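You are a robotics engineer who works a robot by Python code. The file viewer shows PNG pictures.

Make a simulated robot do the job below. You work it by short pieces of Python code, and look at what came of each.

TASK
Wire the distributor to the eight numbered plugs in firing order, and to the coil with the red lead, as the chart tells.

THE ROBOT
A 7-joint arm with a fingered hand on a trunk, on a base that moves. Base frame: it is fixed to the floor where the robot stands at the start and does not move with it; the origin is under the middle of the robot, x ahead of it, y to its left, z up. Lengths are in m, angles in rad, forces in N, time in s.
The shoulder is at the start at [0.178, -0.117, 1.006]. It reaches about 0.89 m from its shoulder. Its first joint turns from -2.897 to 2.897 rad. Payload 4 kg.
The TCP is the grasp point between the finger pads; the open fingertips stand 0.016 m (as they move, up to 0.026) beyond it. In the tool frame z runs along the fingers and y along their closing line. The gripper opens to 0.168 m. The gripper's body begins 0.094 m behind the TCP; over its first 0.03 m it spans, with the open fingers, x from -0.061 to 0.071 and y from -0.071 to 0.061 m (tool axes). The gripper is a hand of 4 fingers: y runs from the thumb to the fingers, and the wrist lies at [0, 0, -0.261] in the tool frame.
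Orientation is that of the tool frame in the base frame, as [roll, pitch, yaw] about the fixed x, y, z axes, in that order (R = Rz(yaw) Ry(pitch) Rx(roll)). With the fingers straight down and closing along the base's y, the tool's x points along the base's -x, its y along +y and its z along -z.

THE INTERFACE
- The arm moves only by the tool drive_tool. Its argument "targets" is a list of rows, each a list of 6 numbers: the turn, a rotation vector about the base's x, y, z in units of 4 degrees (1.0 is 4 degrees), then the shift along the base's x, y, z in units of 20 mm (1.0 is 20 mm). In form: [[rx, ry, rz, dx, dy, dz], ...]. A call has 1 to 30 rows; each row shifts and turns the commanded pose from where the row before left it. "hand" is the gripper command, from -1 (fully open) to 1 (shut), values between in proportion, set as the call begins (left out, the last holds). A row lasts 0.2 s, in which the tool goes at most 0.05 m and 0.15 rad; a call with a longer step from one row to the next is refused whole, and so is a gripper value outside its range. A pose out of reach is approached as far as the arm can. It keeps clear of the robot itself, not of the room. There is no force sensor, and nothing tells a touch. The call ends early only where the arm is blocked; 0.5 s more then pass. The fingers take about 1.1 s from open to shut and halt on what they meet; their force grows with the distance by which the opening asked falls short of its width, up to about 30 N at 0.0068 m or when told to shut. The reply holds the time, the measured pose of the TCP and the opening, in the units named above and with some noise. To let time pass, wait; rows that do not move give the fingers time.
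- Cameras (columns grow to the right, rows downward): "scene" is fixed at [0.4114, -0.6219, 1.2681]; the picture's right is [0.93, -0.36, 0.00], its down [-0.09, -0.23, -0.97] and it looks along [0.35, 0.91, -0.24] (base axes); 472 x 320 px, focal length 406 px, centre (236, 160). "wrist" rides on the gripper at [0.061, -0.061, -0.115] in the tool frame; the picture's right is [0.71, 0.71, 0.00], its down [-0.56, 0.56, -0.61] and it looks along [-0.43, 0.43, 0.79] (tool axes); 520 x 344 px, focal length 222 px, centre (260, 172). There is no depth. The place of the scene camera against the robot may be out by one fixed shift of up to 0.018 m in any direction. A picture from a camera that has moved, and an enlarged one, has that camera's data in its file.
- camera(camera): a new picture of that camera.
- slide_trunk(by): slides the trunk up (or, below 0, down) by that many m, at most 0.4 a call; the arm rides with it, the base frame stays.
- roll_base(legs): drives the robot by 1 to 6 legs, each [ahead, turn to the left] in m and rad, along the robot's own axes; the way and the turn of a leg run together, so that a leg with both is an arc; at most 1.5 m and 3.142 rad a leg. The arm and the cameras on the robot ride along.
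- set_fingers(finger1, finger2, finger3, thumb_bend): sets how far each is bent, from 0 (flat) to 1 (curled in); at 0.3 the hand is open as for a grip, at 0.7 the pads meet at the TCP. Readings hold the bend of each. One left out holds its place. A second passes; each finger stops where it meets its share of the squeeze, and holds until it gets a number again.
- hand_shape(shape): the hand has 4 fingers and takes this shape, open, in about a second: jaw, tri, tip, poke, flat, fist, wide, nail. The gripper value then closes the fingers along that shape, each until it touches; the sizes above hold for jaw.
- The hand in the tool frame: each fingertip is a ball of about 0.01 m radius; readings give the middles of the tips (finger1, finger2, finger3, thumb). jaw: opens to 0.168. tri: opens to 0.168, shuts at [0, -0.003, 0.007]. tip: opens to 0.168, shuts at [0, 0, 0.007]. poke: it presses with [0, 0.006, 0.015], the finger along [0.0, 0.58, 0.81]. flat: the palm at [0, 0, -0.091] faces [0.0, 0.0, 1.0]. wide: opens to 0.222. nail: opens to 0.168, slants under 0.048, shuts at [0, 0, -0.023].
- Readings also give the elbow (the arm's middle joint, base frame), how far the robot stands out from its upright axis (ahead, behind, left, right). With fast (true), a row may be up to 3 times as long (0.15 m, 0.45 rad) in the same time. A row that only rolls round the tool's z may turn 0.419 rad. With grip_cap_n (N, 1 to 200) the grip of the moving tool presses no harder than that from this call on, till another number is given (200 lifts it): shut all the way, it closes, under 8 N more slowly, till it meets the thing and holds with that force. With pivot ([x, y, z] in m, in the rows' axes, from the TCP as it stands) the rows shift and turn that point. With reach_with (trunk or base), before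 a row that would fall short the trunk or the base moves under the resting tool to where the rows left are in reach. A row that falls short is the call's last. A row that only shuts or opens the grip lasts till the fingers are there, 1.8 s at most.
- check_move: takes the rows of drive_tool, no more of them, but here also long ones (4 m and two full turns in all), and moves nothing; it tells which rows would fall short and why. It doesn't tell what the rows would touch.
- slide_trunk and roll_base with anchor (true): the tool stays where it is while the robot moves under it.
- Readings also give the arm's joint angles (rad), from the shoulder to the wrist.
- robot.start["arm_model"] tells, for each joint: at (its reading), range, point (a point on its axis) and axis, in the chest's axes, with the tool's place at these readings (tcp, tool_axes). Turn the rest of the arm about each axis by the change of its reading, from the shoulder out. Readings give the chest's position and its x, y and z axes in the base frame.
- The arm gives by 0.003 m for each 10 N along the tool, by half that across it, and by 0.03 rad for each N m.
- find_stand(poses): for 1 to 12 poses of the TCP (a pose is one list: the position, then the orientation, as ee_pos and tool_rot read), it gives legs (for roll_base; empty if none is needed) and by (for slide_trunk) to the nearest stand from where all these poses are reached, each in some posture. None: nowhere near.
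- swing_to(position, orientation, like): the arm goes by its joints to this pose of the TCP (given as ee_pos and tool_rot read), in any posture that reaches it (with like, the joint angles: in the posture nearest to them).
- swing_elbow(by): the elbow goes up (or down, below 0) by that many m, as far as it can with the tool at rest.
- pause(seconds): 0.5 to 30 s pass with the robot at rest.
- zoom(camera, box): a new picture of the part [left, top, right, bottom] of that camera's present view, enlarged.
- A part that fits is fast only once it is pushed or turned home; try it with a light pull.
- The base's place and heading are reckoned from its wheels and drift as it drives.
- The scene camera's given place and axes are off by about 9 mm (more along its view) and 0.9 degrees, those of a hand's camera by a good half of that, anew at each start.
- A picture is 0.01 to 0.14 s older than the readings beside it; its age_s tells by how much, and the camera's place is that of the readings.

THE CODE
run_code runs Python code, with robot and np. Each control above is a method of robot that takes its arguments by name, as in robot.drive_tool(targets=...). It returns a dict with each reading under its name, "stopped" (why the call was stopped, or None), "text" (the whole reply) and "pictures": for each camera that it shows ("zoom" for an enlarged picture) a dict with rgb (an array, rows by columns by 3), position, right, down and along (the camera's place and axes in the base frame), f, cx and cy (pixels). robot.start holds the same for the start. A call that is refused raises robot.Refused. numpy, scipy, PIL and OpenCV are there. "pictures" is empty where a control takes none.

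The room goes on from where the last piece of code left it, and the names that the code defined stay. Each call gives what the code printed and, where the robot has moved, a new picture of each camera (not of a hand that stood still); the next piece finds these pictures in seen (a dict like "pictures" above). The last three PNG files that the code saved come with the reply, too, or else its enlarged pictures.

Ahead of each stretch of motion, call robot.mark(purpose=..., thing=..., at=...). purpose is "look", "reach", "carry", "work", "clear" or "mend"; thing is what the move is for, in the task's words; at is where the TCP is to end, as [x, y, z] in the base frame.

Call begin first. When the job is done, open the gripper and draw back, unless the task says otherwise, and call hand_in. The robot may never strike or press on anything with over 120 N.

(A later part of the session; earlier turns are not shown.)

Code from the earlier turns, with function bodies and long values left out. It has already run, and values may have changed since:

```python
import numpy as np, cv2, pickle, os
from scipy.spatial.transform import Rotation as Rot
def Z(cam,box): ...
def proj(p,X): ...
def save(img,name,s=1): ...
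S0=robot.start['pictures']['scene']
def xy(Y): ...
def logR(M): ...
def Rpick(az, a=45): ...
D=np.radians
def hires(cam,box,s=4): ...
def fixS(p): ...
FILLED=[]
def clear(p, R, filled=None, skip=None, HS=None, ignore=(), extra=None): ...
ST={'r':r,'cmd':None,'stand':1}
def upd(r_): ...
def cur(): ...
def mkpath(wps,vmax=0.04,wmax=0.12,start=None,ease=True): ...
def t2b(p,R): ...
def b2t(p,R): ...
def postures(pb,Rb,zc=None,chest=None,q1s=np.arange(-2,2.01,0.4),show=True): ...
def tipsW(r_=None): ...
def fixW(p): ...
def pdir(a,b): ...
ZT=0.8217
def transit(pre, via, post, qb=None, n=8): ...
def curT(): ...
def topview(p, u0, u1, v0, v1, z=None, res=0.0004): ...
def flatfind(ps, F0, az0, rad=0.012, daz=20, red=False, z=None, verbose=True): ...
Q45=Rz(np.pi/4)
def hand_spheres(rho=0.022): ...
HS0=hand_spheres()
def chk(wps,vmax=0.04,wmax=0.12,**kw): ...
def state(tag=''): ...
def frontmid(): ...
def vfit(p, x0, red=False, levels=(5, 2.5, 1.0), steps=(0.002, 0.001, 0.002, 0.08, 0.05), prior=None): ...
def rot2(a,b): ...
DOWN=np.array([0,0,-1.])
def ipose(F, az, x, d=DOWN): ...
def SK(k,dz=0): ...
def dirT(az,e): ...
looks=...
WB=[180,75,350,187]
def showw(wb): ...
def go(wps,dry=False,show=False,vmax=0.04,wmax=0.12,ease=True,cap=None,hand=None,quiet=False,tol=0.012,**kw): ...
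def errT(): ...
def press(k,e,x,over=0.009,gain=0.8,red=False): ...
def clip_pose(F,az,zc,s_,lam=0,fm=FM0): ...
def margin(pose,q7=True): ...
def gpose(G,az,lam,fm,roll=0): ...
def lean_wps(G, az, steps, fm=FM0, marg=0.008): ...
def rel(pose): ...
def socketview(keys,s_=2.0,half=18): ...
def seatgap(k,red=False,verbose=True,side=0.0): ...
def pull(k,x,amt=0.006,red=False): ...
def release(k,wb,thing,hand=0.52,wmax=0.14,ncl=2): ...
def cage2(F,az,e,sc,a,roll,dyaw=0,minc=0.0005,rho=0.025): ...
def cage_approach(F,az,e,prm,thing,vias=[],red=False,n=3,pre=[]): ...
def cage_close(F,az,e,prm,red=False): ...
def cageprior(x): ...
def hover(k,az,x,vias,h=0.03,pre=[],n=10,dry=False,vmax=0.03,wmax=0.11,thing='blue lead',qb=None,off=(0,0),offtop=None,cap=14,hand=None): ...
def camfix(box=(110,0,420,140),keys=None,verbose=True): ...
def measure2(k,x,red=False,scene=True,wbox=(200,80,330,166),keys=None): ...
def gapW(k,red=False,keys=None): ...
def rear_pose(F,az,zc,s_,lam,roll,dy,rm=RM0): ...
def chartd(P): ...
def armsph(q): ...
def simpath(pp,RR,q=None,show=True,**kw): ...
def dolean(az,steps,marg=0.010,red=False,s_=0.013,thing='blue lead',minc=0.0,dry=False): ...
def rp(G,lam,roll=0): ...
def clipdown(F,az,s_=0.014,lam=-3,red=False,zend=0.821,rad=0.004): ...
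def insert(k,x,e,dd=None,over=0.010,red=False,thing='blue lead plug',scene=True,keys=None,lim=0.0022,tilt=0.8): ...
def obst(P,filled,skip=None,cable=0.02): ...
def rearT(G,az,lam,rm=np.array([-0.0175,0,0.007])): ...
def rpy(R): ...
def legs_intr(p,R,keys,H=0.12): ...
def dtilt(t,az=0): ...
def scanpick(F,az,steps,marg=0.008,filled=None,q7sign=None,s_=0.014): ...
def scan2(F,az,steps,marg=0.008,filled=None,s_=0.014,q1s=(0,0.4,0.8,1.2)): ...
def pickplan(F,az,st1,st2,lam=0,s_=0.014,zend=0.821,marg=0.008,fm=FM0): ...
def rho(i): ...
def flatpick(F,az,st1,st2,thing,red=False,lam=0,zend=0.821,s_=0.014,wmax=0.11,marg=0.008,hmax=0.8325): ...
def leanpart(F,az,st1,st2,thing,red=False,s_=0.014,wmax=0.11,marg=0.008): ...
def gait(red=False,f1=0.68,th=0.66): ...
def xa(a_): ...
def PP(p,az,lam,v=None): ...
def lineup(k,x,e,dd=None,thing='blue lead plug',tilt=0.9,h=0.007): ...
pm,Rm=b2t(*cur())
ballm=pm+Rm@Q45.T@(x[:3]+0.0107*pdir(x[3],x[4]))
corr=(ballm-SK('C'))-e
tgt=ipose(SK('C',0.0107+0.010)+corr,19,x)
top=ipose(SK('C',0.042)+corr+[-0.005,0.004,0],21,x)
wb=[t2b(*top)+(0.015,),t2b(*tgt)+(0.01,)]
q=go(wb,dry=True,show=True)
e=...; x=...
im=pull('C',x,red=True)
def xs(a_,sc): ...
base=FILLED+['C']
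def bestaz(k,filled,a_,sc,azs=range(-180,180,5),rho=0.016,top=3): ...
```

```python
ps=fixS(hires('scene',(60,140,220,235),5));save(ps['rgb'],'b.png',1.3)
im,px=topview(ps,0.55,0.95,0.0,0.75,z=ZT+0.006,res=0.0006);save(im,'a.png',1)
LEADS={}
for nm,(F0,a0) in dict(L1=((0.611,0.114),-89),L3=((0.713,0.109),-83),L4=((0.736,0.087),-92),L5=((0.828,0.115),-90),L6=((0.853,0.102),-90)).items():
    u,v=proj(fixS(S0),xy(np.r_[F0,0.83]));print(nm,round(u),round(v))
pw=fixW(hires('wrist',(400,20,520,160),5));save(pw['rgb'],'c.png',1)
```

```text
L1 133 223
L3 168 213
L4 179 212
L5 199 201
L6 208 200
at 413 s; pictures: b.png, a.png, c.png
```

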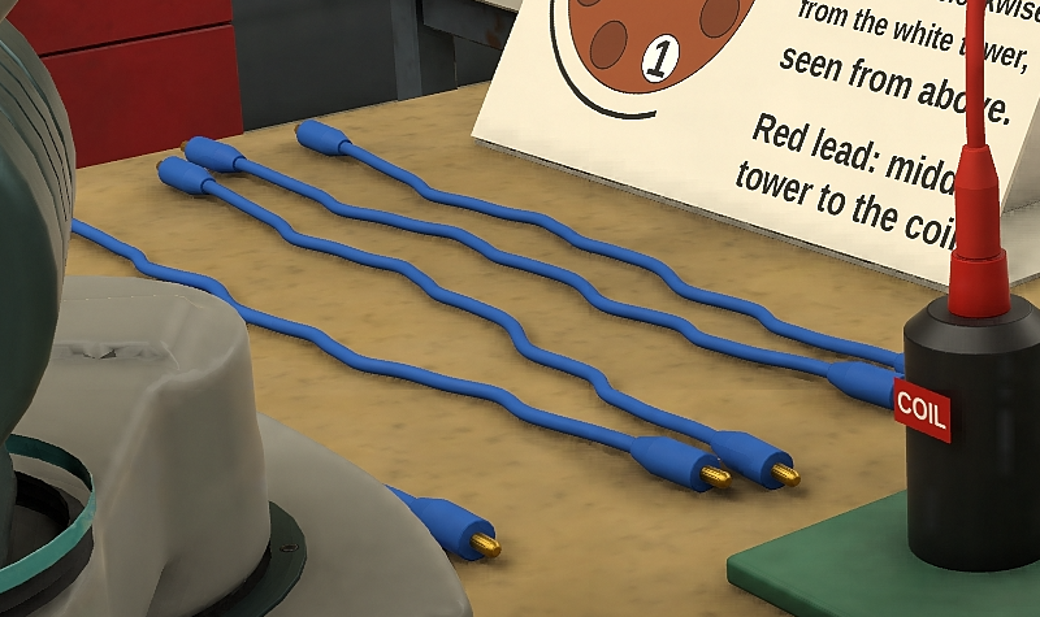

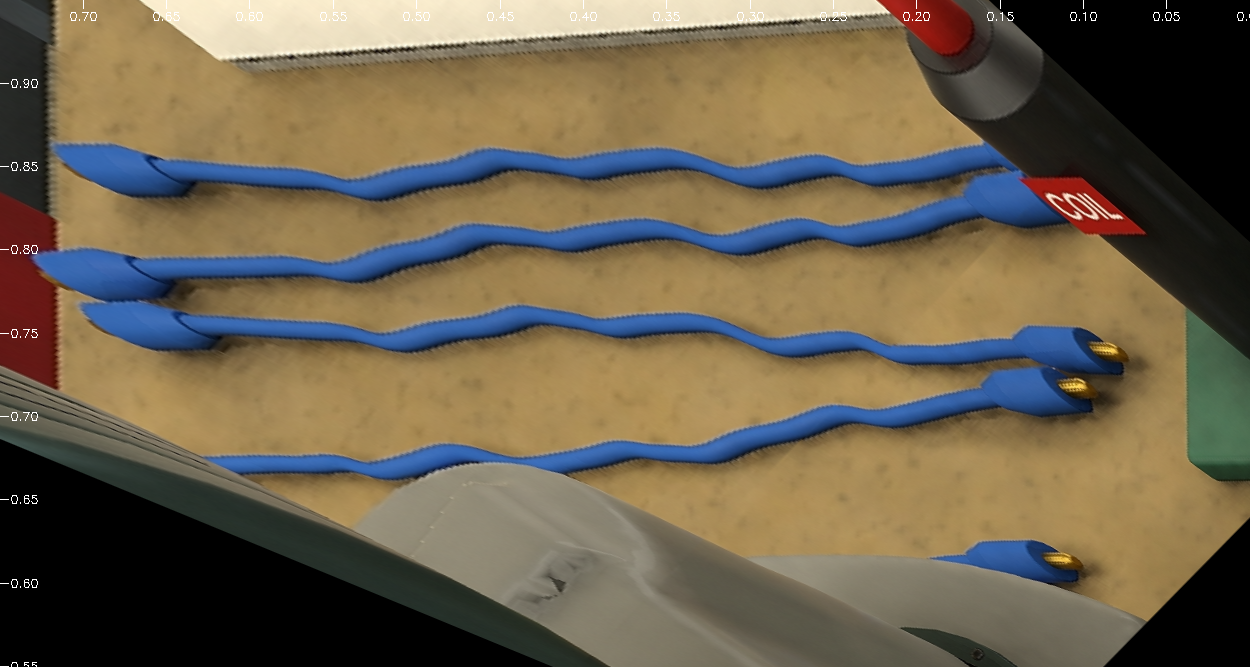

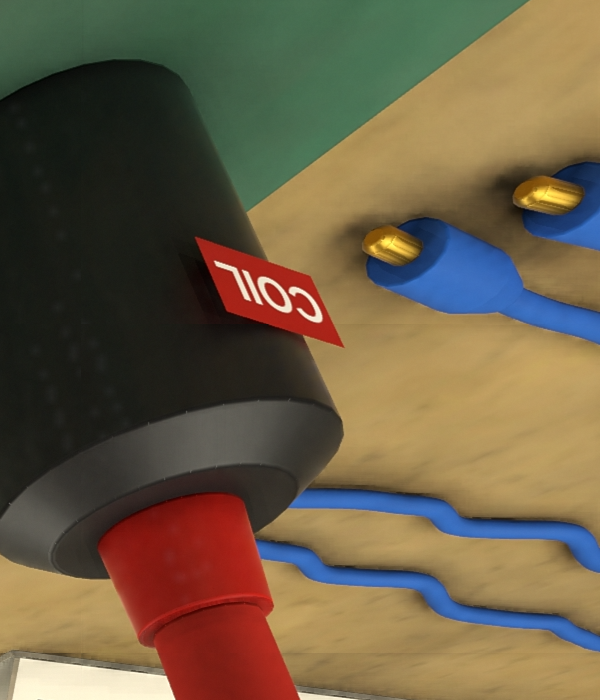

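```python
pm,Rm=b2t(*cur())
for r_ in (0.016,0.02,0.022): print(r_,clear(pm,Rm,HS=hand_spheres(r_),ignore=('C',)))
F5=np.array([0.828,0.115,0.83]);az5=D(-80)
Rv=Rm@Q45.T;Xd=Rv[:,0]*[1,1,0];Xd/=np.linalg.norm(Xd)
pre=[(pm+[0,0,0.018]+0.001*Xd,Rm,0.01),(pm+[0,0,0.04]+0.012*Xd,Rm,0.015),(pm+[0,0,0.06]+0.05*Xd,Rm,0.03)]
hv=clip_pose(F5,az5,0.86,0.014,-2);top=clip_pose(F5+[-0.02,0.01,0],az5-D(6),0.91,0.014,-2)
for q1 in (1.2,1.6):
    qb=postures(*t2b(*hv),q1s=[q1],show=True)[0][1]
    wb=transit(pre,[(0.675,-0.12,1.05),(0.675,0.03,1.02),(0.74,0.13,0.97)],[top,hv+(0.02,)],qb=qb,n=8)
    go(wb,dry=True,show=True,wmax=0.14);chk(wb,wmax=0.14)
for a_ in (52,62): print(a_,bestaz('P4',FILLED+['C'],a_,0.024,azs=range(-130,40,5),top=4))
```

```text
0.016 (0.009, 'plugT6', 'f3')
0.02 (0.0078, 'plugT6', 'f3')
0.022 (0.0072, 'plugT6', 'f3')
[ 1.2  -1.85  0.75  1.4  -0.05  0.98 -1.83] margin 0.50
0 [ 2.17 -1.71  0.2   1.91 -0.47  0.6  -1.21] 0.0 (0.0083, 'plugT6', 'f3')
4 [ 2.18 -1.67  0.12  1.87 -0.54  0.72 -1.16] 0.0 (0.0266, 'plugT6', 'f3')
8 [ 2.17 -1.87 -0.06  1.97 -0.53  0.92 -1.28] 0.0 (0.0844, 'T1', 'th')
12 [ 1.93 -2.12  0.    1.93 -0.4   1.04 -1.42] 0.0 (0.0556, 'plugcoil', 'f3')
16 [ 1.51 -2.13  0.39  1.58 -0.21  1.1  -1.57] 0.0 (0.065, 'plugcoil', 'cam')
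20 [ 1.27 -1.93  0.74  1.32 -0.06  1.06 -1.75] 0.0 (0.0826, 'rail', 'th')
22 [ 1.27 -1.92  0.79  1.32 -0.06  1.01 -1.83] 0.0001 (0.0742, 'rail', 'th')
n 22 ikerr 0.0002 worst (0.0083, 'plugT6', 'f3', 0) chart (0.098, 'f3', 22) table 0.029 q [ 1.27 -1.92  0.79  1.32 -0.06  1.01 -1.83]
n 22 ikerr 0.0002 worst (0.0083, 'plugT6', 'f3', 0) chart (0.098, 'f3', 22) table 0.029 q [ 1.27 -1.92  0.79  1.32 -0.06  1.01 -1.83]
every row is in reach
[ 1.6  -2.19  1.02  0.9  -0.09  1.2  -1.85] margin 0.17
0 [ 2.17 -1.71  0.2   1.91 -0.47  0.6  -1.21] 0.0 (0.0083, 'plugT6', 'f3')
4 [ 2.18 -1.67  0.12  1.87 -0.55  0.73 -1.16] 0.0 (0.0272, 'plugT6', 'f3')
8 [ 2.15 -1.86 -0.04  1.95 -0.53  0.96 -1.28] 0.0 (0.0838, 'T1', 'th')
12 [ 1.88 -2.11  0.03  1.88 -0.39  1.12 -1.39] 0.0 (0.0539, 'plugcoil', 'f3')
16 [ 1.47 -2.11  0.41  1.54 -0.19  1.17 -1.56] 0.0 (0.072, 'plugcoil', 'cam')
20 [ 1.27 -1.93  0.74  1.32 -0.06  1.06 -1.75] 0.0 (0.0827, 'rail', 'th')
22 [ 1.27 -1.92  0.79  1.32 -0.06  1.01 -1.83] 0.0001 (0.0742, 'rail', 'th')
n 22 ikerr 0.0002 worst (0.0083, 'plugT6', 'f3', 0) chart (0.098, 'f3', 22) table 0.029 q [ 1.27 -1.92  0.79  1.32 -0.06  1.01 -1.83]
n 22 ikerr 0.0002 worst (0.0083, 'plugT6', 'f3', 0) chart (0.098, 'f3', 22) table 0.029 q [ 1.27 -1.92  0.79  1.32 -0.06  1.01 -1.83]
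every row is in reach
52 -90:20.4(P3) -40:13.6(P3) 15:-17.4(plugT4)
62 -90:22.2(plugP5) -5:8.3(plugP5) 30:0.9(plugP5) 20:-4.9(plugT5)
at 413 s; pictures: scene, wrist
```

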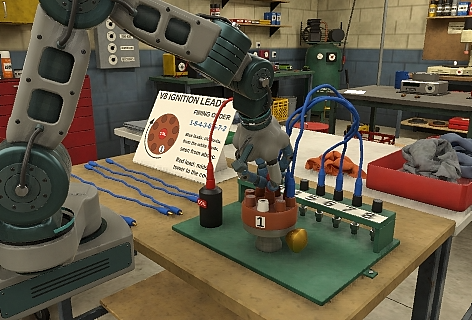

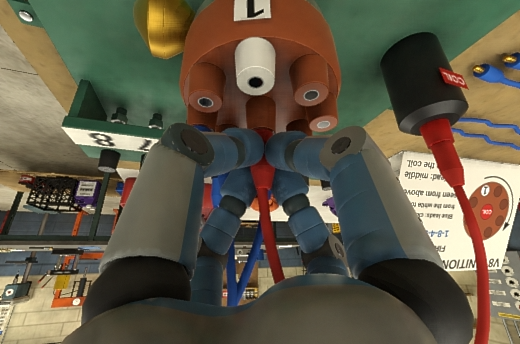

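```python
qb=postures(*t2b(*hv),q1s=[1.2],show=False)[0][1]
wb=transit(pre,[(0.678,-0.12,1.05),(0.678,0.03,1.02),(0.74,0.13,0.97)],[top,hv+(0.02,)],qb=qb,n=8)
robot.mark(purpose='clear',thing='red plug seated in the middle tower',at=[float(v) for v in wb[2][0]])
upd(robot.drive_tool(targets=[[0,0,0,0,0,0]],hand=0.695));FILLED.append('C');state()
go(wb[:3],wmax=0.14)
robot.mark(purpose='reach',thing='blue lead for plug 4',at=[float(v) for v in wb[-1][0]])
go(wb[3:],wmax=0.14,cap=14);state()
pw,ps=looks(F5-0.012*dirT(az5,0),wz=160);F5,az5,im,sc_=flatfind([pw],F5,az5,rad=0.008,daz=12);save(im,'a.png',1.5)
F6,az6,im,sc_=flatfind([pw],np.array([0.853,0.102,0.83]),D(-82),rad=0.006,daz=12);save(im,'b.png',1.5)
save(Z('scene',[190,90,330,215])['rgb'],'c.png',2)
```

```text
t 413.7 err [ 0.3  0.2 -0.4] gap 0.0271 rho/z f1,th,f2,f3: 21.8/6.7 22.4/5.9 23.8/7.3 24.0/6.4 h [0.9846 0.9844 1.0006 1.0006]
t 415.4 at [ 0.7046 -0.2228  1.0537] err [-1.2 -0.7 -0.9] q [ 2.22 -1.61  0.05  1.9  -0.63  0.77 -1.18]
t 419.2 at [0.8232 0.1457 0.8654] err [ 0.5  0.4 -2.2] q [ 1.16 -1.81  0.72  1.44 -0.05  0.96 -1.83]
 t 419.2 err [ 0.5  0.4 -2.2] gap 0.0271 rho/z f1,th,f2,f3: 23.2/6.6 22.4/5.9 23.8/7.3 22.0/5.4 h [0.8584 0.859  0.8586 0.8604]
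plug at 0.8305 0.1180 az -82.5 score 0.40
plug at 0.8562 0.1061 az -87.3 score 0.40
at 419 s; pictures: scene, wrist, a.png, b.png, c.png
```

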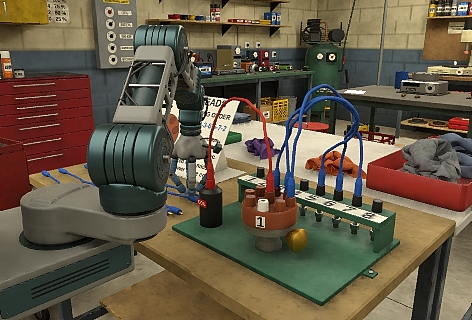

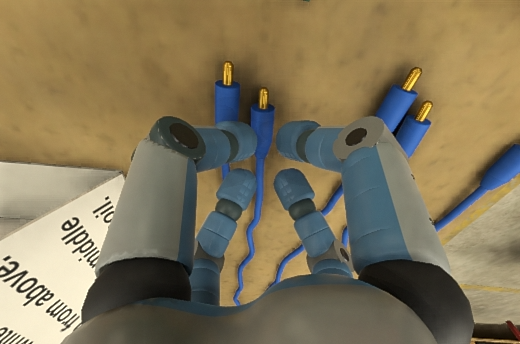

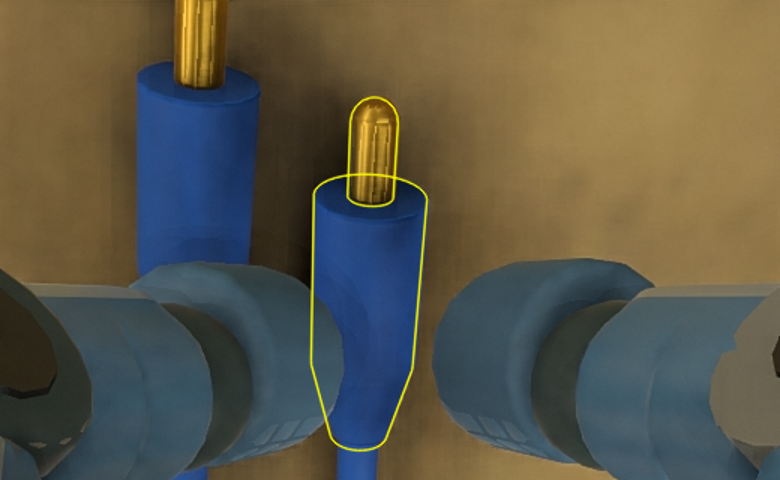

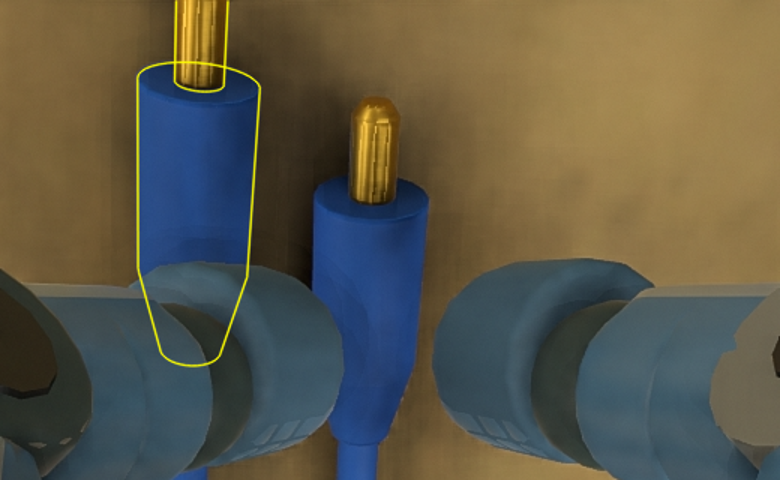

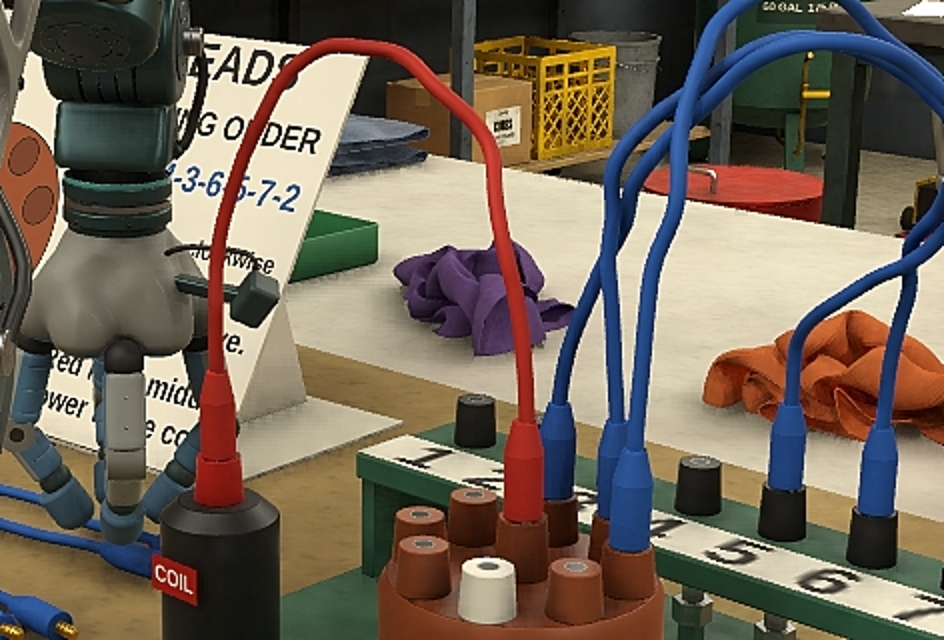

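```python
def clip(F,az,thing,lam=-2,zend=0.822,s_=0.014,side=0.0):
    fm=frontmid();off=cur()[0]-ST['cmd'][0];off[2]=np.clip(off[2],-0.001,0.001);Fs=np.array(F)+side*np.array([-np.sin(az),np.cos(az),0])
    A=[t2b(*clip_pose(Fs,az,z,s_,lam,fm)) for z in (0.846,zend)];A=[(A[0][0]-off,A[0][1],0.012),(A[1][0]-off,A[1][1],0.006)]
    robot.mark(purpose='reach',thing=thing,at=[float(v) for v in A[-1][0]]);go(A,tol=0.02);state('down')
    return max(tipsW()[[0,3],2])<0.8325
st1=((1,0,0,0,0),(12,0,0,0,0),(26,0,0,0,0),(42,0,0,0,0));st2=((52,0,0,0,0),(62,0,0,0,0))
A,B,C_=pickplan(F5,az5,st1,st2,lam=-2,fm=frontmid())
go(A+B+C_,dry=True,show=True,wmax=0.11);ok=chk(A+B+C_,wmax=0.11)
if ok and ST['chart']>0.015:
    if clip(F5,az5,'blue lead for plug 4',side=-0.002):
        w=fixW(Z('wrist',WB));save(w['rgb'],'b.png',1.5)
        x=leanpart(F5,az5,st1,st2,'blue lead for plug 4')
```

```text
0 [ 1.16 -1.81  0.72  1.44 -0.05  0.96 -1.83] 0.0 (0.0742, 'rail', 'th')
4 [ 1.15 -1.8   0.8   1.43 -0.05  0.89 -1.79] 0.0001 (0.0528, 'rail', 'cam')
8 [ 1.   -1.81  0.8   1.39  0.25  1.04 -1.88] 0.0 (0.0822, 'board', 'f1')
12 [ 0.46 -1.53  0.92  1.39  0.97  1.17 -2.25] 0.0 (0.0907, 'board', 'f1')
16 [-0.18 -0.94  1.14  1.44  1.46  1.09 -2.55] 0.0001 (0.0941, 'board', 'f1')
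17 [-0.31 -0.79  1.15  1.48  1.46  1.05 -2.53] 0.0001 (0.0945, 'board', 'f1')
n 17 ikerr 0.0002 worst (0.0496, 'rail', 'cam', 5) chart (0.065, 'f3', 17) table -0.010 q [-0.31 -0.79  1.15  1.48  1.46  1.05 -2.53]
n 17 ikerr 0.0002 worst (0.0496, 'rail', 'cam', 5) chart (0.065, 'f3', 17) table -0.010 q [-0.31 -0.79  1.15  1.48  1.46  1.05 -2.53]
every row is in reach
t 421.0 at [0.8277 0.1492 0.8389] err [3.1 2.6 9.1] q [ 1.2  -1.85  0.82  1.4  -0.03  0.9  -1.81]
down t 421.0 err [3.1 2.6 9.1] gap 0.0263 rho/z f1,th,f2,f3: 22.4/6.6 23.0/7.0 23.8/7.3 22.0/5.4 h [0.8315 0.8317 0.8318 0.8343]
t 423.3 at [0.8249 0.1468 0.8545] err [ 0.3 -0.6 -1.8] q [ 0.26 -1.38  0.97  1.43  1.12  1.16 -2.32]
lean t 423.3 err [ 0.3 -0.6 -1.8] gap 0.0264 rho/z f1,th,f2,f3: 23.1/5.8 22.1/6.6 23.8/7.3 22.0/5.4 h [0.8609 0.86   0.8379 0.8402]
plug colour between the tips 1.00
catch t 424.3 err [ 0.3 -0.1 -2. ] gap 0.0169 rho/z f1,th,f2,f3: 23.1/5.8 22.1/6.6 17.0/6.7 16.7/6.9 h [0.8607 0.8598 0.8412 0.8412]
t 425.8 at [0.8241 0.1431 0.8586] err [-0.8 -1.4 -2.3] q [-0.31 -0.78  1.13  1.52  1.41  1.05 -2.48]
lean2 t 425.8 err [-0.8 -1.4 -2.3] gap 0.0167 rho/z f1,th,f2,f3: 23.1/5.8 22.1/6.6 15.5/6.8 15.4/6.2 h [0.8699 0.8693 0.8457 0.847 ]
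F [ 0.0252 -0.0004  0.0185] a 40.2 b 0.7 | s15 up3.7 r17.7 | s15 up3.0 r15.2 | s35 up-14.4 r18.6 | s35 up-13.3 r17.2 score 0.39
at 426 s; pictures: scene, wrist, b.png, a.png
```

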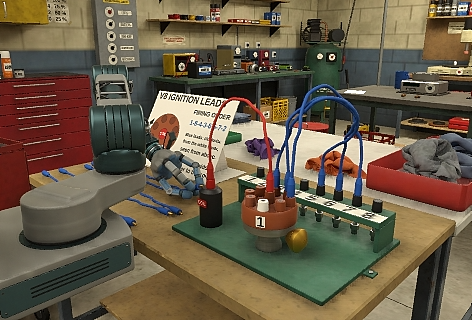

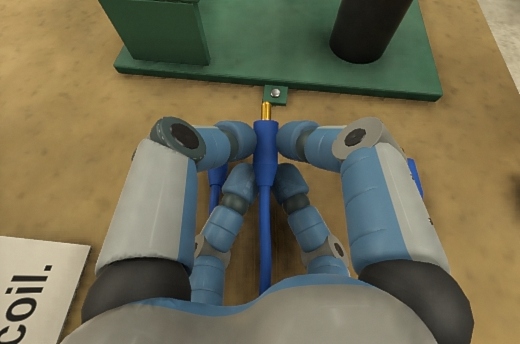

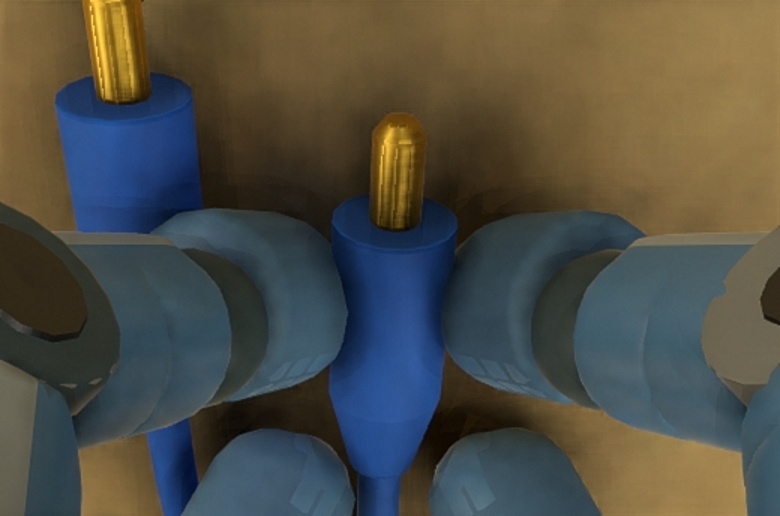

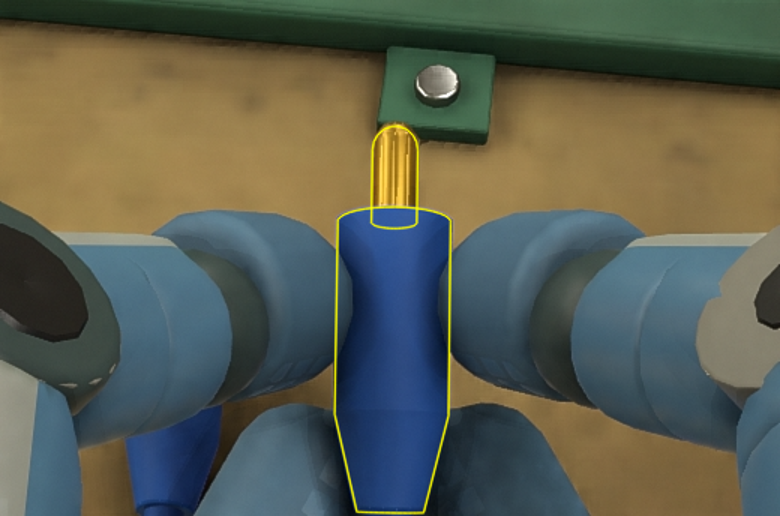

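```python
x=gait(th=0.648)
```

```text
t 426.7 err [-0.9 -1.1 -2.5] gap 0.0245 rho/z f1,th,f2,f3: 27.2/6.8 29.3/7.2 15.5/6.8 15.4/6.2 h [0.8723 0.8732 0.8455 0.8468]
 t 428.0 err [-0.9 -1.1 -2.5] gap 0.0142 rho/z f1,th,f2,f3: 19.1/8.8 22.2/5.5 15.5/6.8 17.5/7.2 h [0.8667 0.8699 0.8455 0.8438]
F [ 0.019  -0.0019  0.0237] a 51.6 b -1.0 | s15 up5.5 r15.5 | s16 up9.0 r16.4 | s32 up-13.0 r17.9 | s32 up-14.6 r18.1 score 0.32
at 428 s; pictures: scene, wrist, a.png
```

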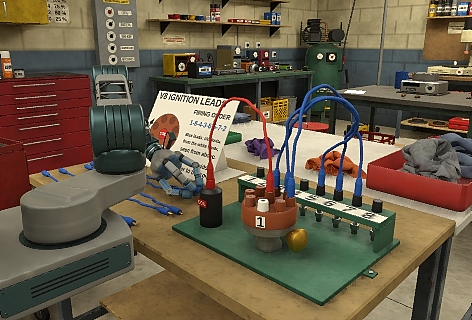

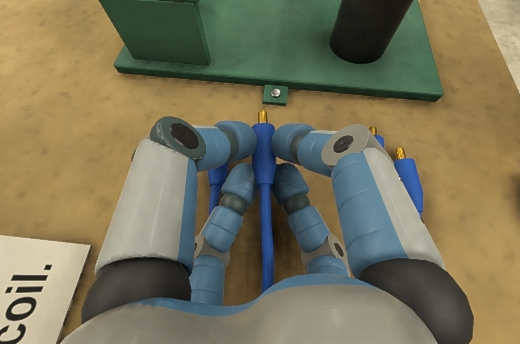

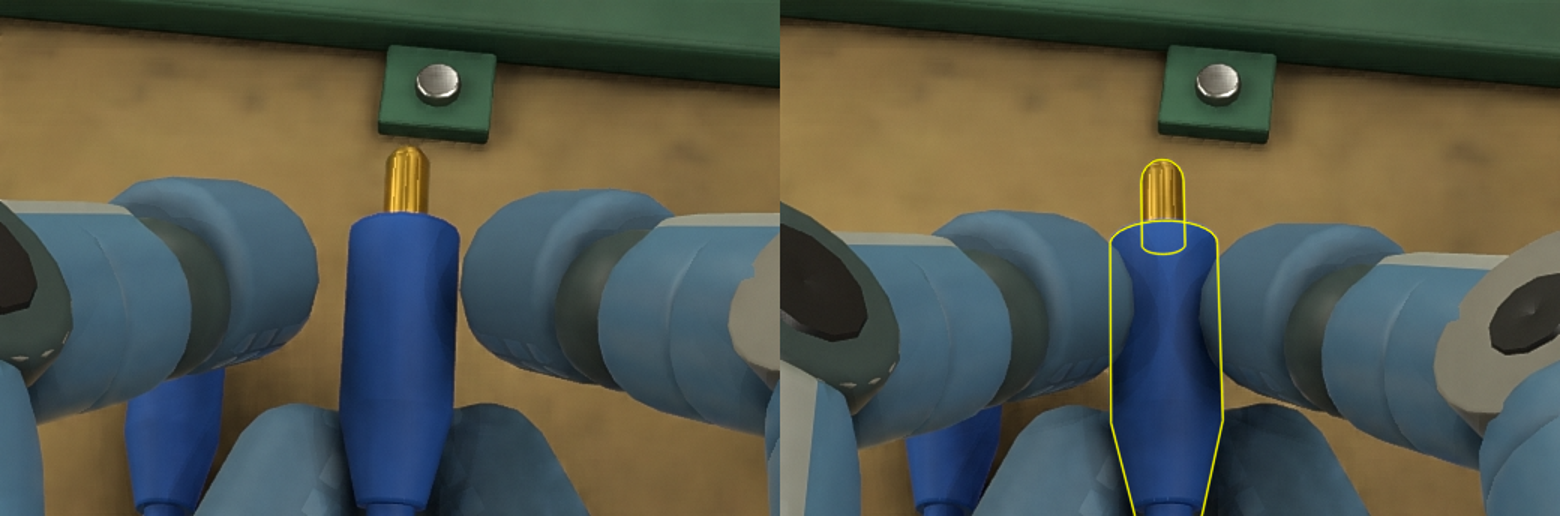

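```python
def archpts(a,b,apex,n=40):
    A,B=SK(a,0.042),SK(b,0.042);t=np.linspace(0,np.pi,n);s_=(1-np.cos(t))/2;P=A+np.outer(s_,B-A);P[:,2]+=(apex-(A[2]+B[2])/2)*np.sin(t)**0.8;return P
ARCH={'red':archpts('coil','C',1.165),'T4':archpts('T4','P6',1.17),'T5':archpts('T5','P5',1.18),'T6':archpts('T6','P7',1.2)}
def archchk(wb,vmax=0.035,wmax=0.135):
    rows,pp,RR=mkpath(wb,vmax,wmax);o={k:(9,) for k in ARCH}
    for i,(p,R) in enumerate(zip(pp,RR)):
        p,R=b2t(p,R);P=HS0[0]@R.T+p
        for k,Q in ARCH.items():
            d=np.linalg.norm(P[:,None]-Q[None],axis=2).min(1)-HS0[1]-0.003
            if d.min()<o[k][0]: o[k]=(round(float(d.min()),3),str(HS0[2][d.argmin()]),i)
    print(o)
xg=xs(58,0.023)
p_,R_=curT()
for az_i in (-75,):
    tgt=ipose(SK('P4',0.028),az_i,xg);top=ipose(SK('P4',0.05)+[0,0.012,0],az_i+5,xg)
    L=postures(*t2b(*tgt),q1s=np.arange(-1.2,1.7,0.4))
    for q1 in (0.4,-0.4):
        qb=postures(*t2b(*tgt),q1s=[q1],show=False)[0][1]
        wb=transit([(p_+[0.003,-0.003,0.035],Rpick(az5,56)@Q45,0.02)],[(0.865,0.115,0.98),(0.925,0.03,1.03),(0.95,-0.07,1.025)],[top,tgt+(0.015,)],qb=qb,n=10)
        showw(wb);go(wb,dry=True,wmax=0.135,vmax=0.035);archchk(wb);chk(wb,wmax=0.135,vmax=0.035)
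```

```text
[-1.2   1.48  0.92  0.81  0.85  0.92 -0.55] margin 0.62
[-0.8   1.06  0.56  1.44  0.67  0.73 -0.28] margin 0.80
[-0.4   0.54  0.37  1.75  0.67  0.67 -0.13] margin 0.79
[ 0.   -0.05  0.29  1.86  0.75  0.7   0.  ] margin 0.70
[ 0.4  -0.64  0.35  1.78  0.85  0.79  0.08] margin 0.61
[ 0.8  -1.16  0.55  1.49  1.01  0.9   0.02] margin 0.46
[0.828 0.141 0.896] z [ 0.11 -0.82 -0.56] Xaz -82
[0.841 0.134 0.936] z [ 0.12 -0.75 -0.65] Xaz -108
[0.857 0.121 0.969] z [ 0.14 -0.67 -0.73] Xaz -126
[0.876 0.104 0.993] z [ 0.16 -0.59 -0.79] Xaz -140
[0.898 0.076 1.015] z [ 0.19 -0.53 -0.83] Xaz -154
[0.919 0.042 1.029] z [ 0.21 -0.49 -0.84] Xaz -168
[0.934 0.008 1.03 ] z [ 0.22 -0.49 -0.85] Xaz 178
[ 0.944 -0.03   1.028] z [ 0.21 -0.49 -0.85] Xaz 163
[ 0.95  -0.07   1.025] z [ 0.21 -0.49 -0.85] Xaz 146
[ 0.953 -0.108  1.02 ] z [ 0.2  -0.49 -0.85] Xaz 128
[ 0.952 -0.147  1.011] z [ 0.18 -0.5  -0.85] Xaz 110
[ 0.952 -0.159  0.989] z [ 0.14 -0.51 -0.85] Xaz 105
n 28 ikerr 0.0003 worst (0.0206, 'plugP5', 'f3', 28) chart (0.066, 'f3', 0) table 0.009 q [ 1.01 -1.41  0.73  1.19  1.18  0.97 -0.15]
{'red': (0.103, 'cam', 20), 'T4': (0.067, 'f3', 28), 'T5': (0.02, 'f3', 28), 'T6': (0.117, 'f3', 28)}
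n 28 ikerr 0.0003 worst (0.0206, 'plugP5', 'f3', 28) chart (0.066, 'f3', 0) table 0.009 q [ 1.01 -1.41  0.73  1.19  1.18  0.97 -0.15]
every row is in reach
[0.828 0.141 0.896] z [ 0.11 -0.82 -0.56] Xaz -82
[0.841 0.134 0.936] z [ 0.09 -0.75 -0.65] Xaz -107
[0.857 0.121 0.969] z [ 0.09 -0.67 -0.74] Xaz -126
[0.876 0.104 0.993] z [ 0.1  -0.59 -0.8 ] Xaz -141
[0.898 0.076 1.015] z [ 0.13 -0.53 -0.84] Xaz -155
[0.919 0.042 1.029] z [ 0.16 -0.5  -0.85] Xaz -170
[0.934 0.008 1.03 ] z [ 0.17 -0.49 -0.85] Xaz 176
[ 0.944 -0.03   1.028] z [ 0.17 -0.49 -0.85] Xaz 162
[ 0.95  -0.07   1.025] z [ 0.18 -0.5  -0.85] Xaz 145
[ 0.953 -0.108  1.02 ] z [ 0.18 -0.5  -0.85] Xaz 128
[ 0.952 -0.147  1.011] z [ 0.18 -0.5  -0.85] Xaz 110
[ 0.952 -0.159  0.989] z [ 0.14 -0.51 -0.85] Xaz 105
n 27 ikerr 0.0003 worst (0.0206, 'plugP5', 'f3', 27) chart (0.066, 'f3', 0) table 0.009 q [ 1.07 -1.47  0.8   1.07  1.26  0.99 -0.24]
{'red': (0.108, 'cam', 19), 'T4': (0.067, 'f3', 27), 'T5': (0.02, 'f3', 27), 'T6': (0.117, 'f3', 27)}
n 27 ikerr 0.0003 worst (0.0206, 'plugP5', 'f3', 27) chart (0.066, 'f3', 0) table 0.009 q [ 1.07 -1.47  0.8   1.07  1.26  0.99 -0.24]
every row is in reach
at 428 s; pictures: scene, wrist
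```

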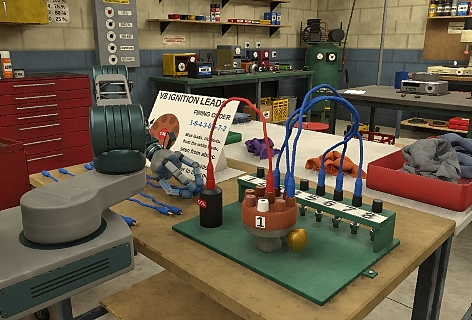

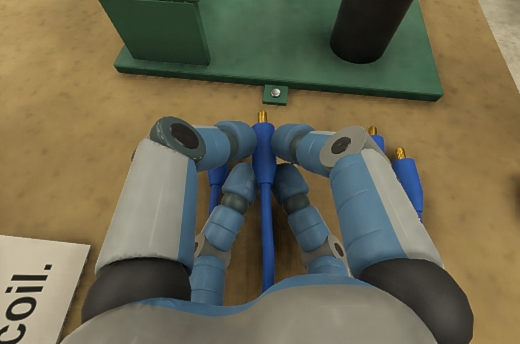

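```python
robot.mark(purpose='carry',thing='blue lead to plug 4',at=[float(v) for v in wb[-1][0]])
if go(wb,wmax=0.135,vmax=0.035,hand=1,cap=12):
    state();w=fixW(Z('wrist',WB));x,im=vfit(w,xg,prior=cageprior,levels=(3,1.2))
    x,e,dd=measure2('P4',x)
```

```text
t 434.1 at [ 0.9532 -0.1589  0.987 ] err [ 1.   0.2 -2.1] q [ 0.4  -0.64  0.36  1.79  0.85  0.79  0.09]
 t 434.1 err [ 1.   0.2 -2.1] gap 0.0159 rho/z f1,th,f2,f3: 16.5/7.8 18.2/5.7 13.6/5.8 15.0/6.7 h [0.9744 0.9756 0.987  0.9869]
F [ 0.0155 -0.003   0.0274] a 59.3 b -1.8 | s19 up6.3 r15.8 | s20 up8.5 r13.8 | s32 up-10.3 r15.8 | s31 up-11.8 r14.7 score 0.22
rings ['P3', 'P4'] shift [-1.4 -1.9  1.5] rot [-0.0004 -0.0002  0.0012] rms mm 0.03
F [ 0.0156 -0.0028  0.0273] a 59.3 b -2.6 | s20 up6.2 r15.4 | s20 up8.4 r14.0 | s32 up-10.4 r15.4 | s31 up-11.9 r15.1 score 0.21
ball-socket [-3.1 -2.1 13.9] d [-0.037 -0.036 -0.999]
at 434 s; pictures: scene, wrist, a.png
```

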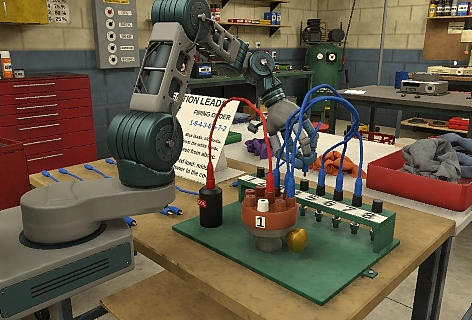

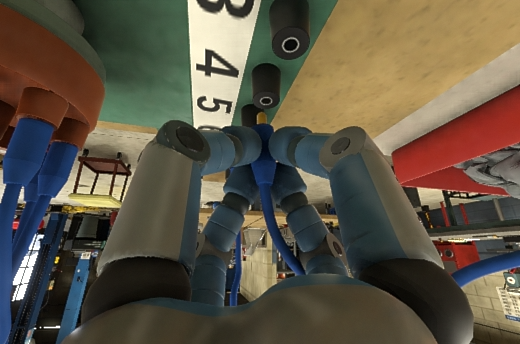

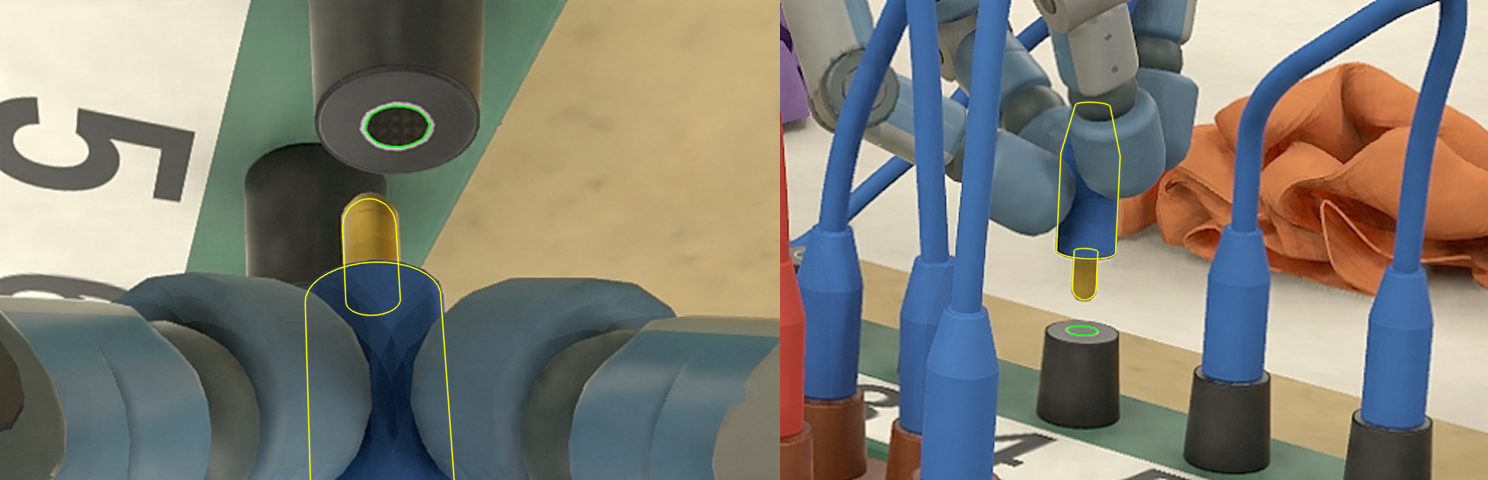

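```python
def insert(k,x,e,dd=None,over=0.010,red=False,thing='blue lead plug',scene=True,keys=None,lim=0.0022,tilt=0.8,cap=14):
    p_,R_=curT();robot.mark(purpose='work',thing=thing+' into '+k,at=[float(v) for v in t2b(p_-e-[0,0,0.0107],R_)[0]])
    dz=e[2]-0.007
    if dd is not None and np.hypot(dd[0],dd[1])>0.04:
        ball=p_+R_@Q45.T@(x[:3]+0.0107*pdir(x[3],x[4]));Q=Rot.from_rotvec(tilt*logR(rot2(dd,DOWN))).as_matrix();p_=ball+Q@(p_-ball);R_=Q@R_
    go([t2b(p_+[-0.85*e[0],-0.85*e[1],-0.45*dz],R_)+(0.008,),t2b(p_+[-e[0],-e[1],-dz],R_)+(0.008,)],cap=cap);x,e,dd=measure2(k,x,red=red,scene=scene,keys=keys)
    if np.hypot(e[0],e[1])>lim: print('NOT LINED UP');return x,e,False
    im=press(k,e,x,over=over,red=red);save(im,'b.png',1);seatgap(k,red);gapW(k,red,keys);return x,e,True
x,e,ok=insert('P4',x,e,dd,over=0.012)
```

```text
t 434.8 at [ 0.9542 -0.1583  0.9807] err [ 0.1 -0.1 -1.6] q [ 0.42 -0.65  0.34  1.83  0.78  0.76  0.15]
rings ['P3', 'P4'] shift [-1.2 -2.1  2.6] rot [-0.0002 -0.0001  0.0001] rms mm 0.01
F [ 0.0154 -0.003   0.0276] a 59.1 b -1.1 | s20 up7.1 r16.2 | s21 up8.9 r14.0 | s32 up-10.0 r15.9 | s31 up-11.5 r14.2 score 0.21
ball-socket [-0.5  0.3  7.8] d [ 0.016  0.007 -1.   ]
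t 436.4 at [ 0.9551 -0.1587  0.9606] err [ 0.7 -0.2  8.8] q [ 0.43 -0.66  0.37  1.86  0.74  0.7   0.22]
 t 436.4 err [ 0.7 -0.2  8.8] gap 0.0156 rho/z f1,th,f2,f3: 16.6/7.2 18.1/4.3 13.6/5.8 15.0/6.7 h [0.949  0.9497 0.9609 0.9598]
face-socket if no slip [ 1.5  0.7 -2.7]
P4 gap mm -0.5 level 1.00
few rings ['P3']
P4 gap (hand camera) mm -2.0 level 0.99 untied
at 437 s; pictures: scene, wrist, a.png, b.png
```

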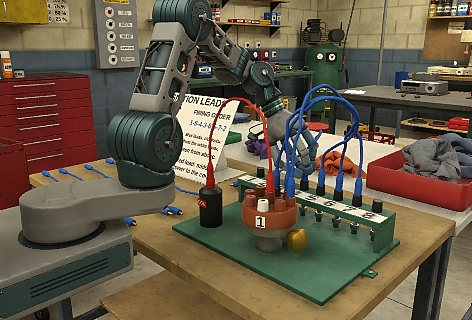

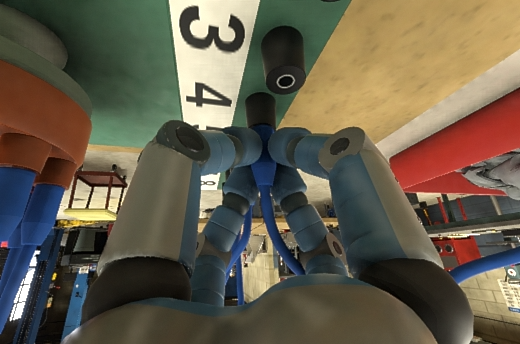

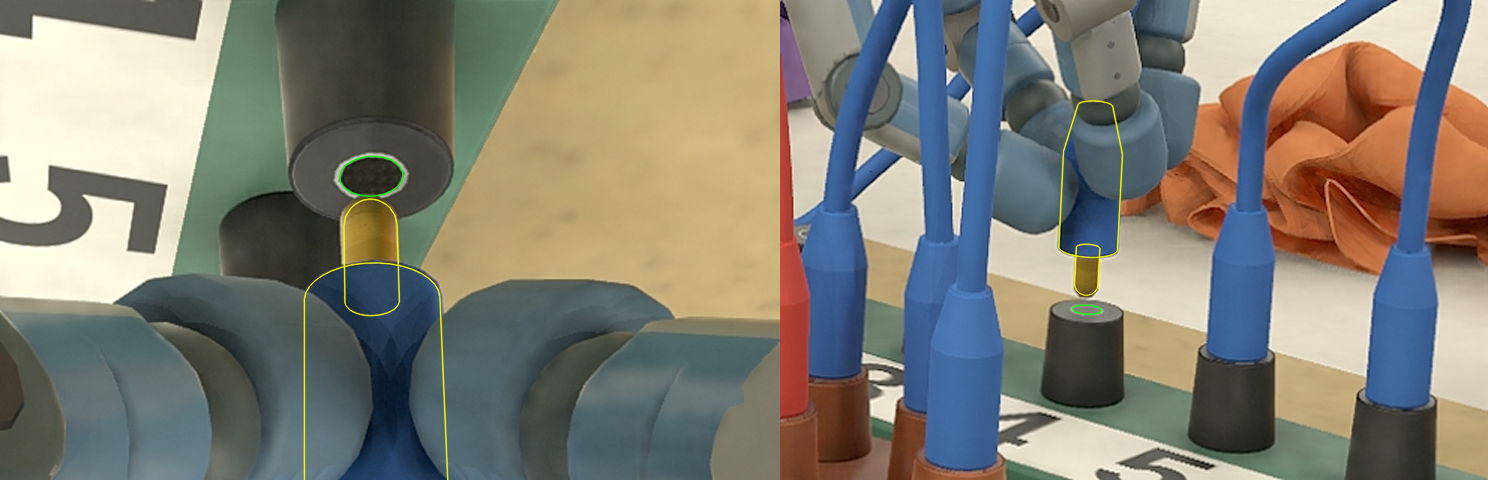

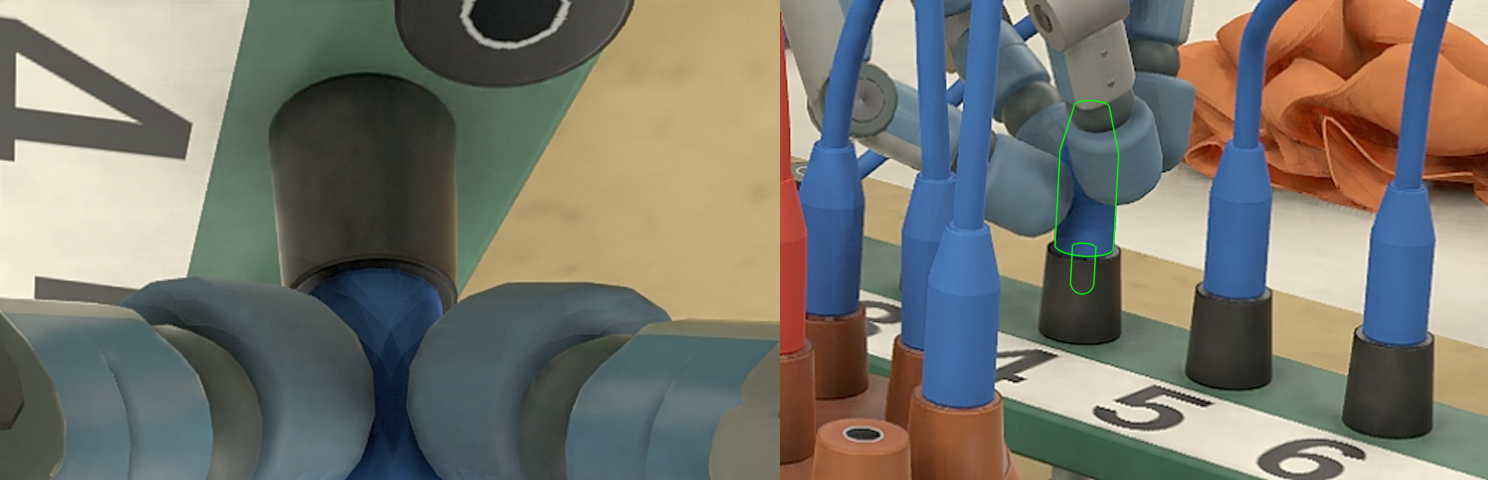

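```python
im=pull('P4',x);seatgap('P4')
ps=fixS(hires('scene',(120,90,300,230),4));save(ps['rgb'],'b.png',1.4)
```

```text
t 437.4 at [ 0.9539 -0.1587  0.9629] err [-0.5 -0.2 -3.7] q [ 0.43 -0.65  0.36  1.86  0.74  0.72  0.2 ]
 t 437.4 err [-0.5 -0.2 -3.7] gap 0.0155 rho/z f1,th,f2,f3: 16.6/7.2 17.3/5.2 13.3/6.7 15.0/6.7 h [0.9513 0.9519 0.9624 0.9621]
face-socket if no slip [ 1.5  1.5 -2.9]
P4 gap mm -0.7 level 1.00
at 437 s; pictures: scene, wrist, b.png
```

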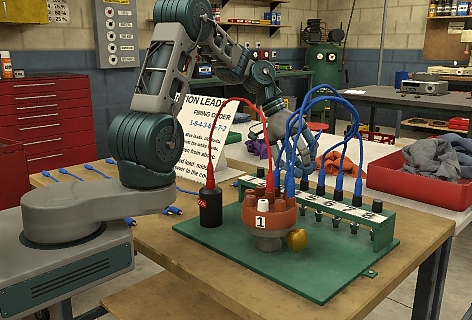

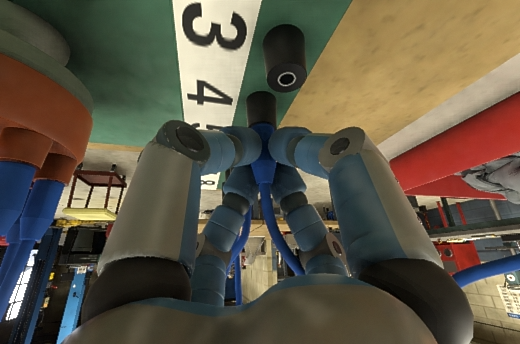

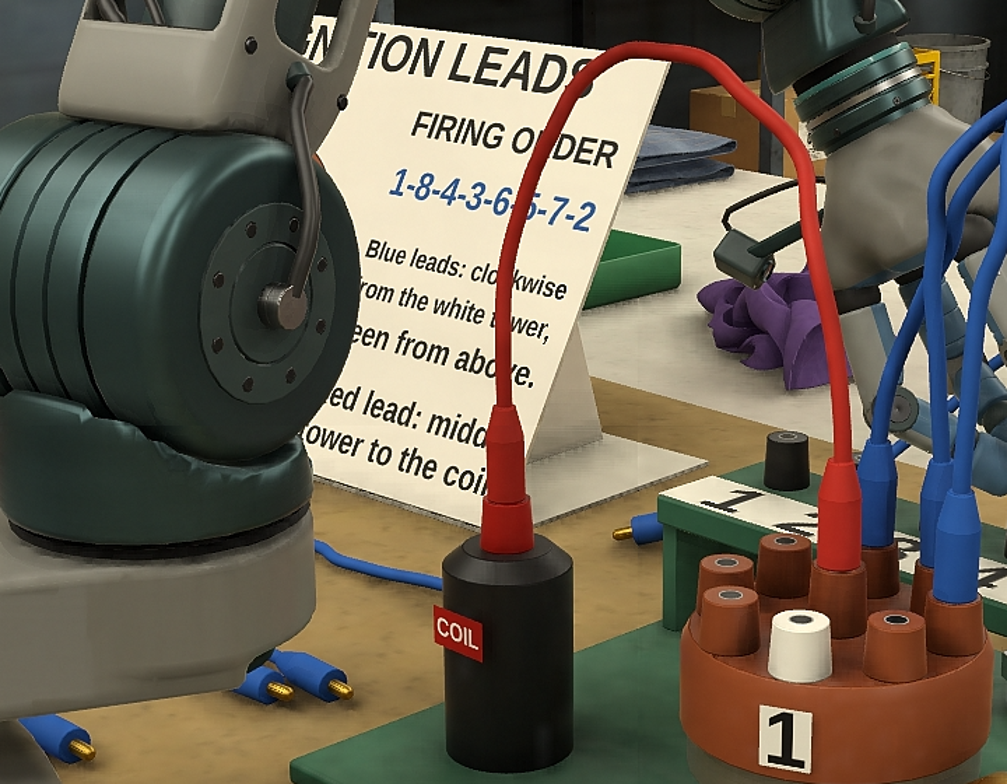

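```python
pm,Rm=b2t(*cur());Rv=Rm@Q45.T;Xd=Rv[:,0]*[1,1,0];Xd/=np.linalg.norm(Xd)
F3=np.array([0.715,0.111,0.83]);az3=D(-83)
pre=[(pm+[0,0,0.016]+0.004*Xd,Rm,0.01),(pm+[0,0,0.04]+0.025*Xd,Rm,0.02)]
hv=clip_pose(F3,az3,0.86,0.014,-2);top=clip_pose(F3+[0.025,0.012,0],az3-D(15),0.91,0.014,-2)
L=postures(*t2b(*hv),q1s=np.arange(-1.6,1.7,0.4))
qb=postures(*t2b(*hv),q1s=[0.9],show=False)[0][1]
wb=transit(pre,[(0.92,-0.03,1.04),(0.875,0.08,1.03),(0.80,0.145,0.98)],[top,hv+(0.02,)],qb=qb,n=8)
showw(wb);go(wb,dry=True,show=True,wmax=0.14);archchk(wb);ok=chk(wb,wmax=0.14)
A,B,C_=pickplan(F3,az3,st1,st2,lam=-2)
go(wb+A+B+C_,dry=True,wmax=0.14)
```

```text
[-1.6   1.73  0.3   2.14 -0.04  0.7  -2.57] margin 0.42
[-1.2   1.32  0.11  2.42 -0.04  0.62 -2.57] margin 0.14
[ 0.4  -1.25  0.09  2.45 -0.03  0.58 -1.6 ] margin 0.12
[ 0.8  -1.68  0.28  2.17 -0.03  0.66 -1.57] margin 0.39
[ 1.2  -2.02  0.47  1.88 -0.04  0.77 -1.62] margin 0.33
[ 1.6  -2.33  0.64  1.59 -0.04  0.9  -1.7 ] margin 0.03
[ 0.953 -0.155  0.979] z [ 0.16 -0.48 -0.86] Xaz 104
[ 0.948 -0.134  1.003] z [ 0.16 -0.48 -0.86] Xaz 104
[ 0.937 -0.086  1.028] z [ 0.26 -0.37 -0.89] Xaz 124
[ 0.922 -0.036  1.04 ] z [ 0.33 -0.25 -0.91] Xaz 145
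[0.906 0.016 1.038] z [ 0.35 -0.14 -0.93] Xaz 167
[0.885 0.066 1.033] z [ 0.34 -0.05 -0.94] Xaz -171
[0.854 0.104 1.02 ] z [ 0.3   0.03 -0.95] Xaz -151
[0.816 0.136 0.993] z [ 0.22  0.06 -0.97] Xaz -131
[0.78  0.152 0.96 ] z [ 0.12  0.06 -0.99] Xaz -113
[0.744 0.153 0.918] z [ 0.    0.03 -1.  ] Xaz -98
[0.711 0.142 0.868] z [-0.    0.03 -1.  ] Xaz -83
0 [ 0.43 -0.65  0.35  1.85  0.75  0.73  0.19] 0.0001 (0.0119, 'P4', 'th')
4 [ 0.38 -0.68  0.24  1.84  0.83  0.83  0.07] 0.0 (0.0551, 'P3', 'f1')
8 [ 0.4  -0.83  0.    1.96  0.64  0.88 -0.24] 0.0 (0.0865, 'P1', 'f1')
12 [ 0.4  -0.95 -0.09  2.04  0.46  0.89 -0.52] 0.0 (0.0974, 'plugcoil', 'th')
16 [ 0.4  -1.06 -0.14  2.11  0.28  0.89 -0.81] 0.0 (0.1017, 'plugcoil', 'th')
20 [ 0.39 -1.15 -0.1   2.2   0.12  0.87 -1.1 ] 0.0 (0.0908, 'plugcoil', 'cam')
24 [ 0.39 -1.21  0.04  2.32 -0.03  0.76 -1.43] 0.0 (0.0597, 'plugcoil', 'cam')
27 [ 0.42 -1.27  0.09  2.44 -0.03  0.59 -1.6 ] 0.0002 (0.0449, 'plugcoil', 'cam')
n 27 ikerr 0.0002 worst (0.0119, 'P4', 'th', 0) chart (0.161, 'f2', 15) table 0.029 q [ 0.42 -1.27  0.09  2.44 -0.03  0.59 -1.6 ]
{'red': (0.049, 'cam', 28), 'T4': (0.068, 'f3', 0), 'T5': (0.02, 'f3', 0), 'T6': (0.117, 'f3', 0)}
n 27 ikerr 0.0002 worst (0.0119, 'P4', 'th', 0) chart (0.161, 'f2', 15) table 0.029 q [ 0.42 -1.27  0.09  2.44 -0.03  0.59 -1.6 ]
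every row is in reach
n 41 ikerr 0.0003 worst (0.0119, 'P4', 'th', 0) chart (0.162, 'f2', 16) table -0.009 q [-0.3  -1.06  0.9   1.96  0.92  1.2  -1.84]
at 437 s; pictures: scene, wrist
```

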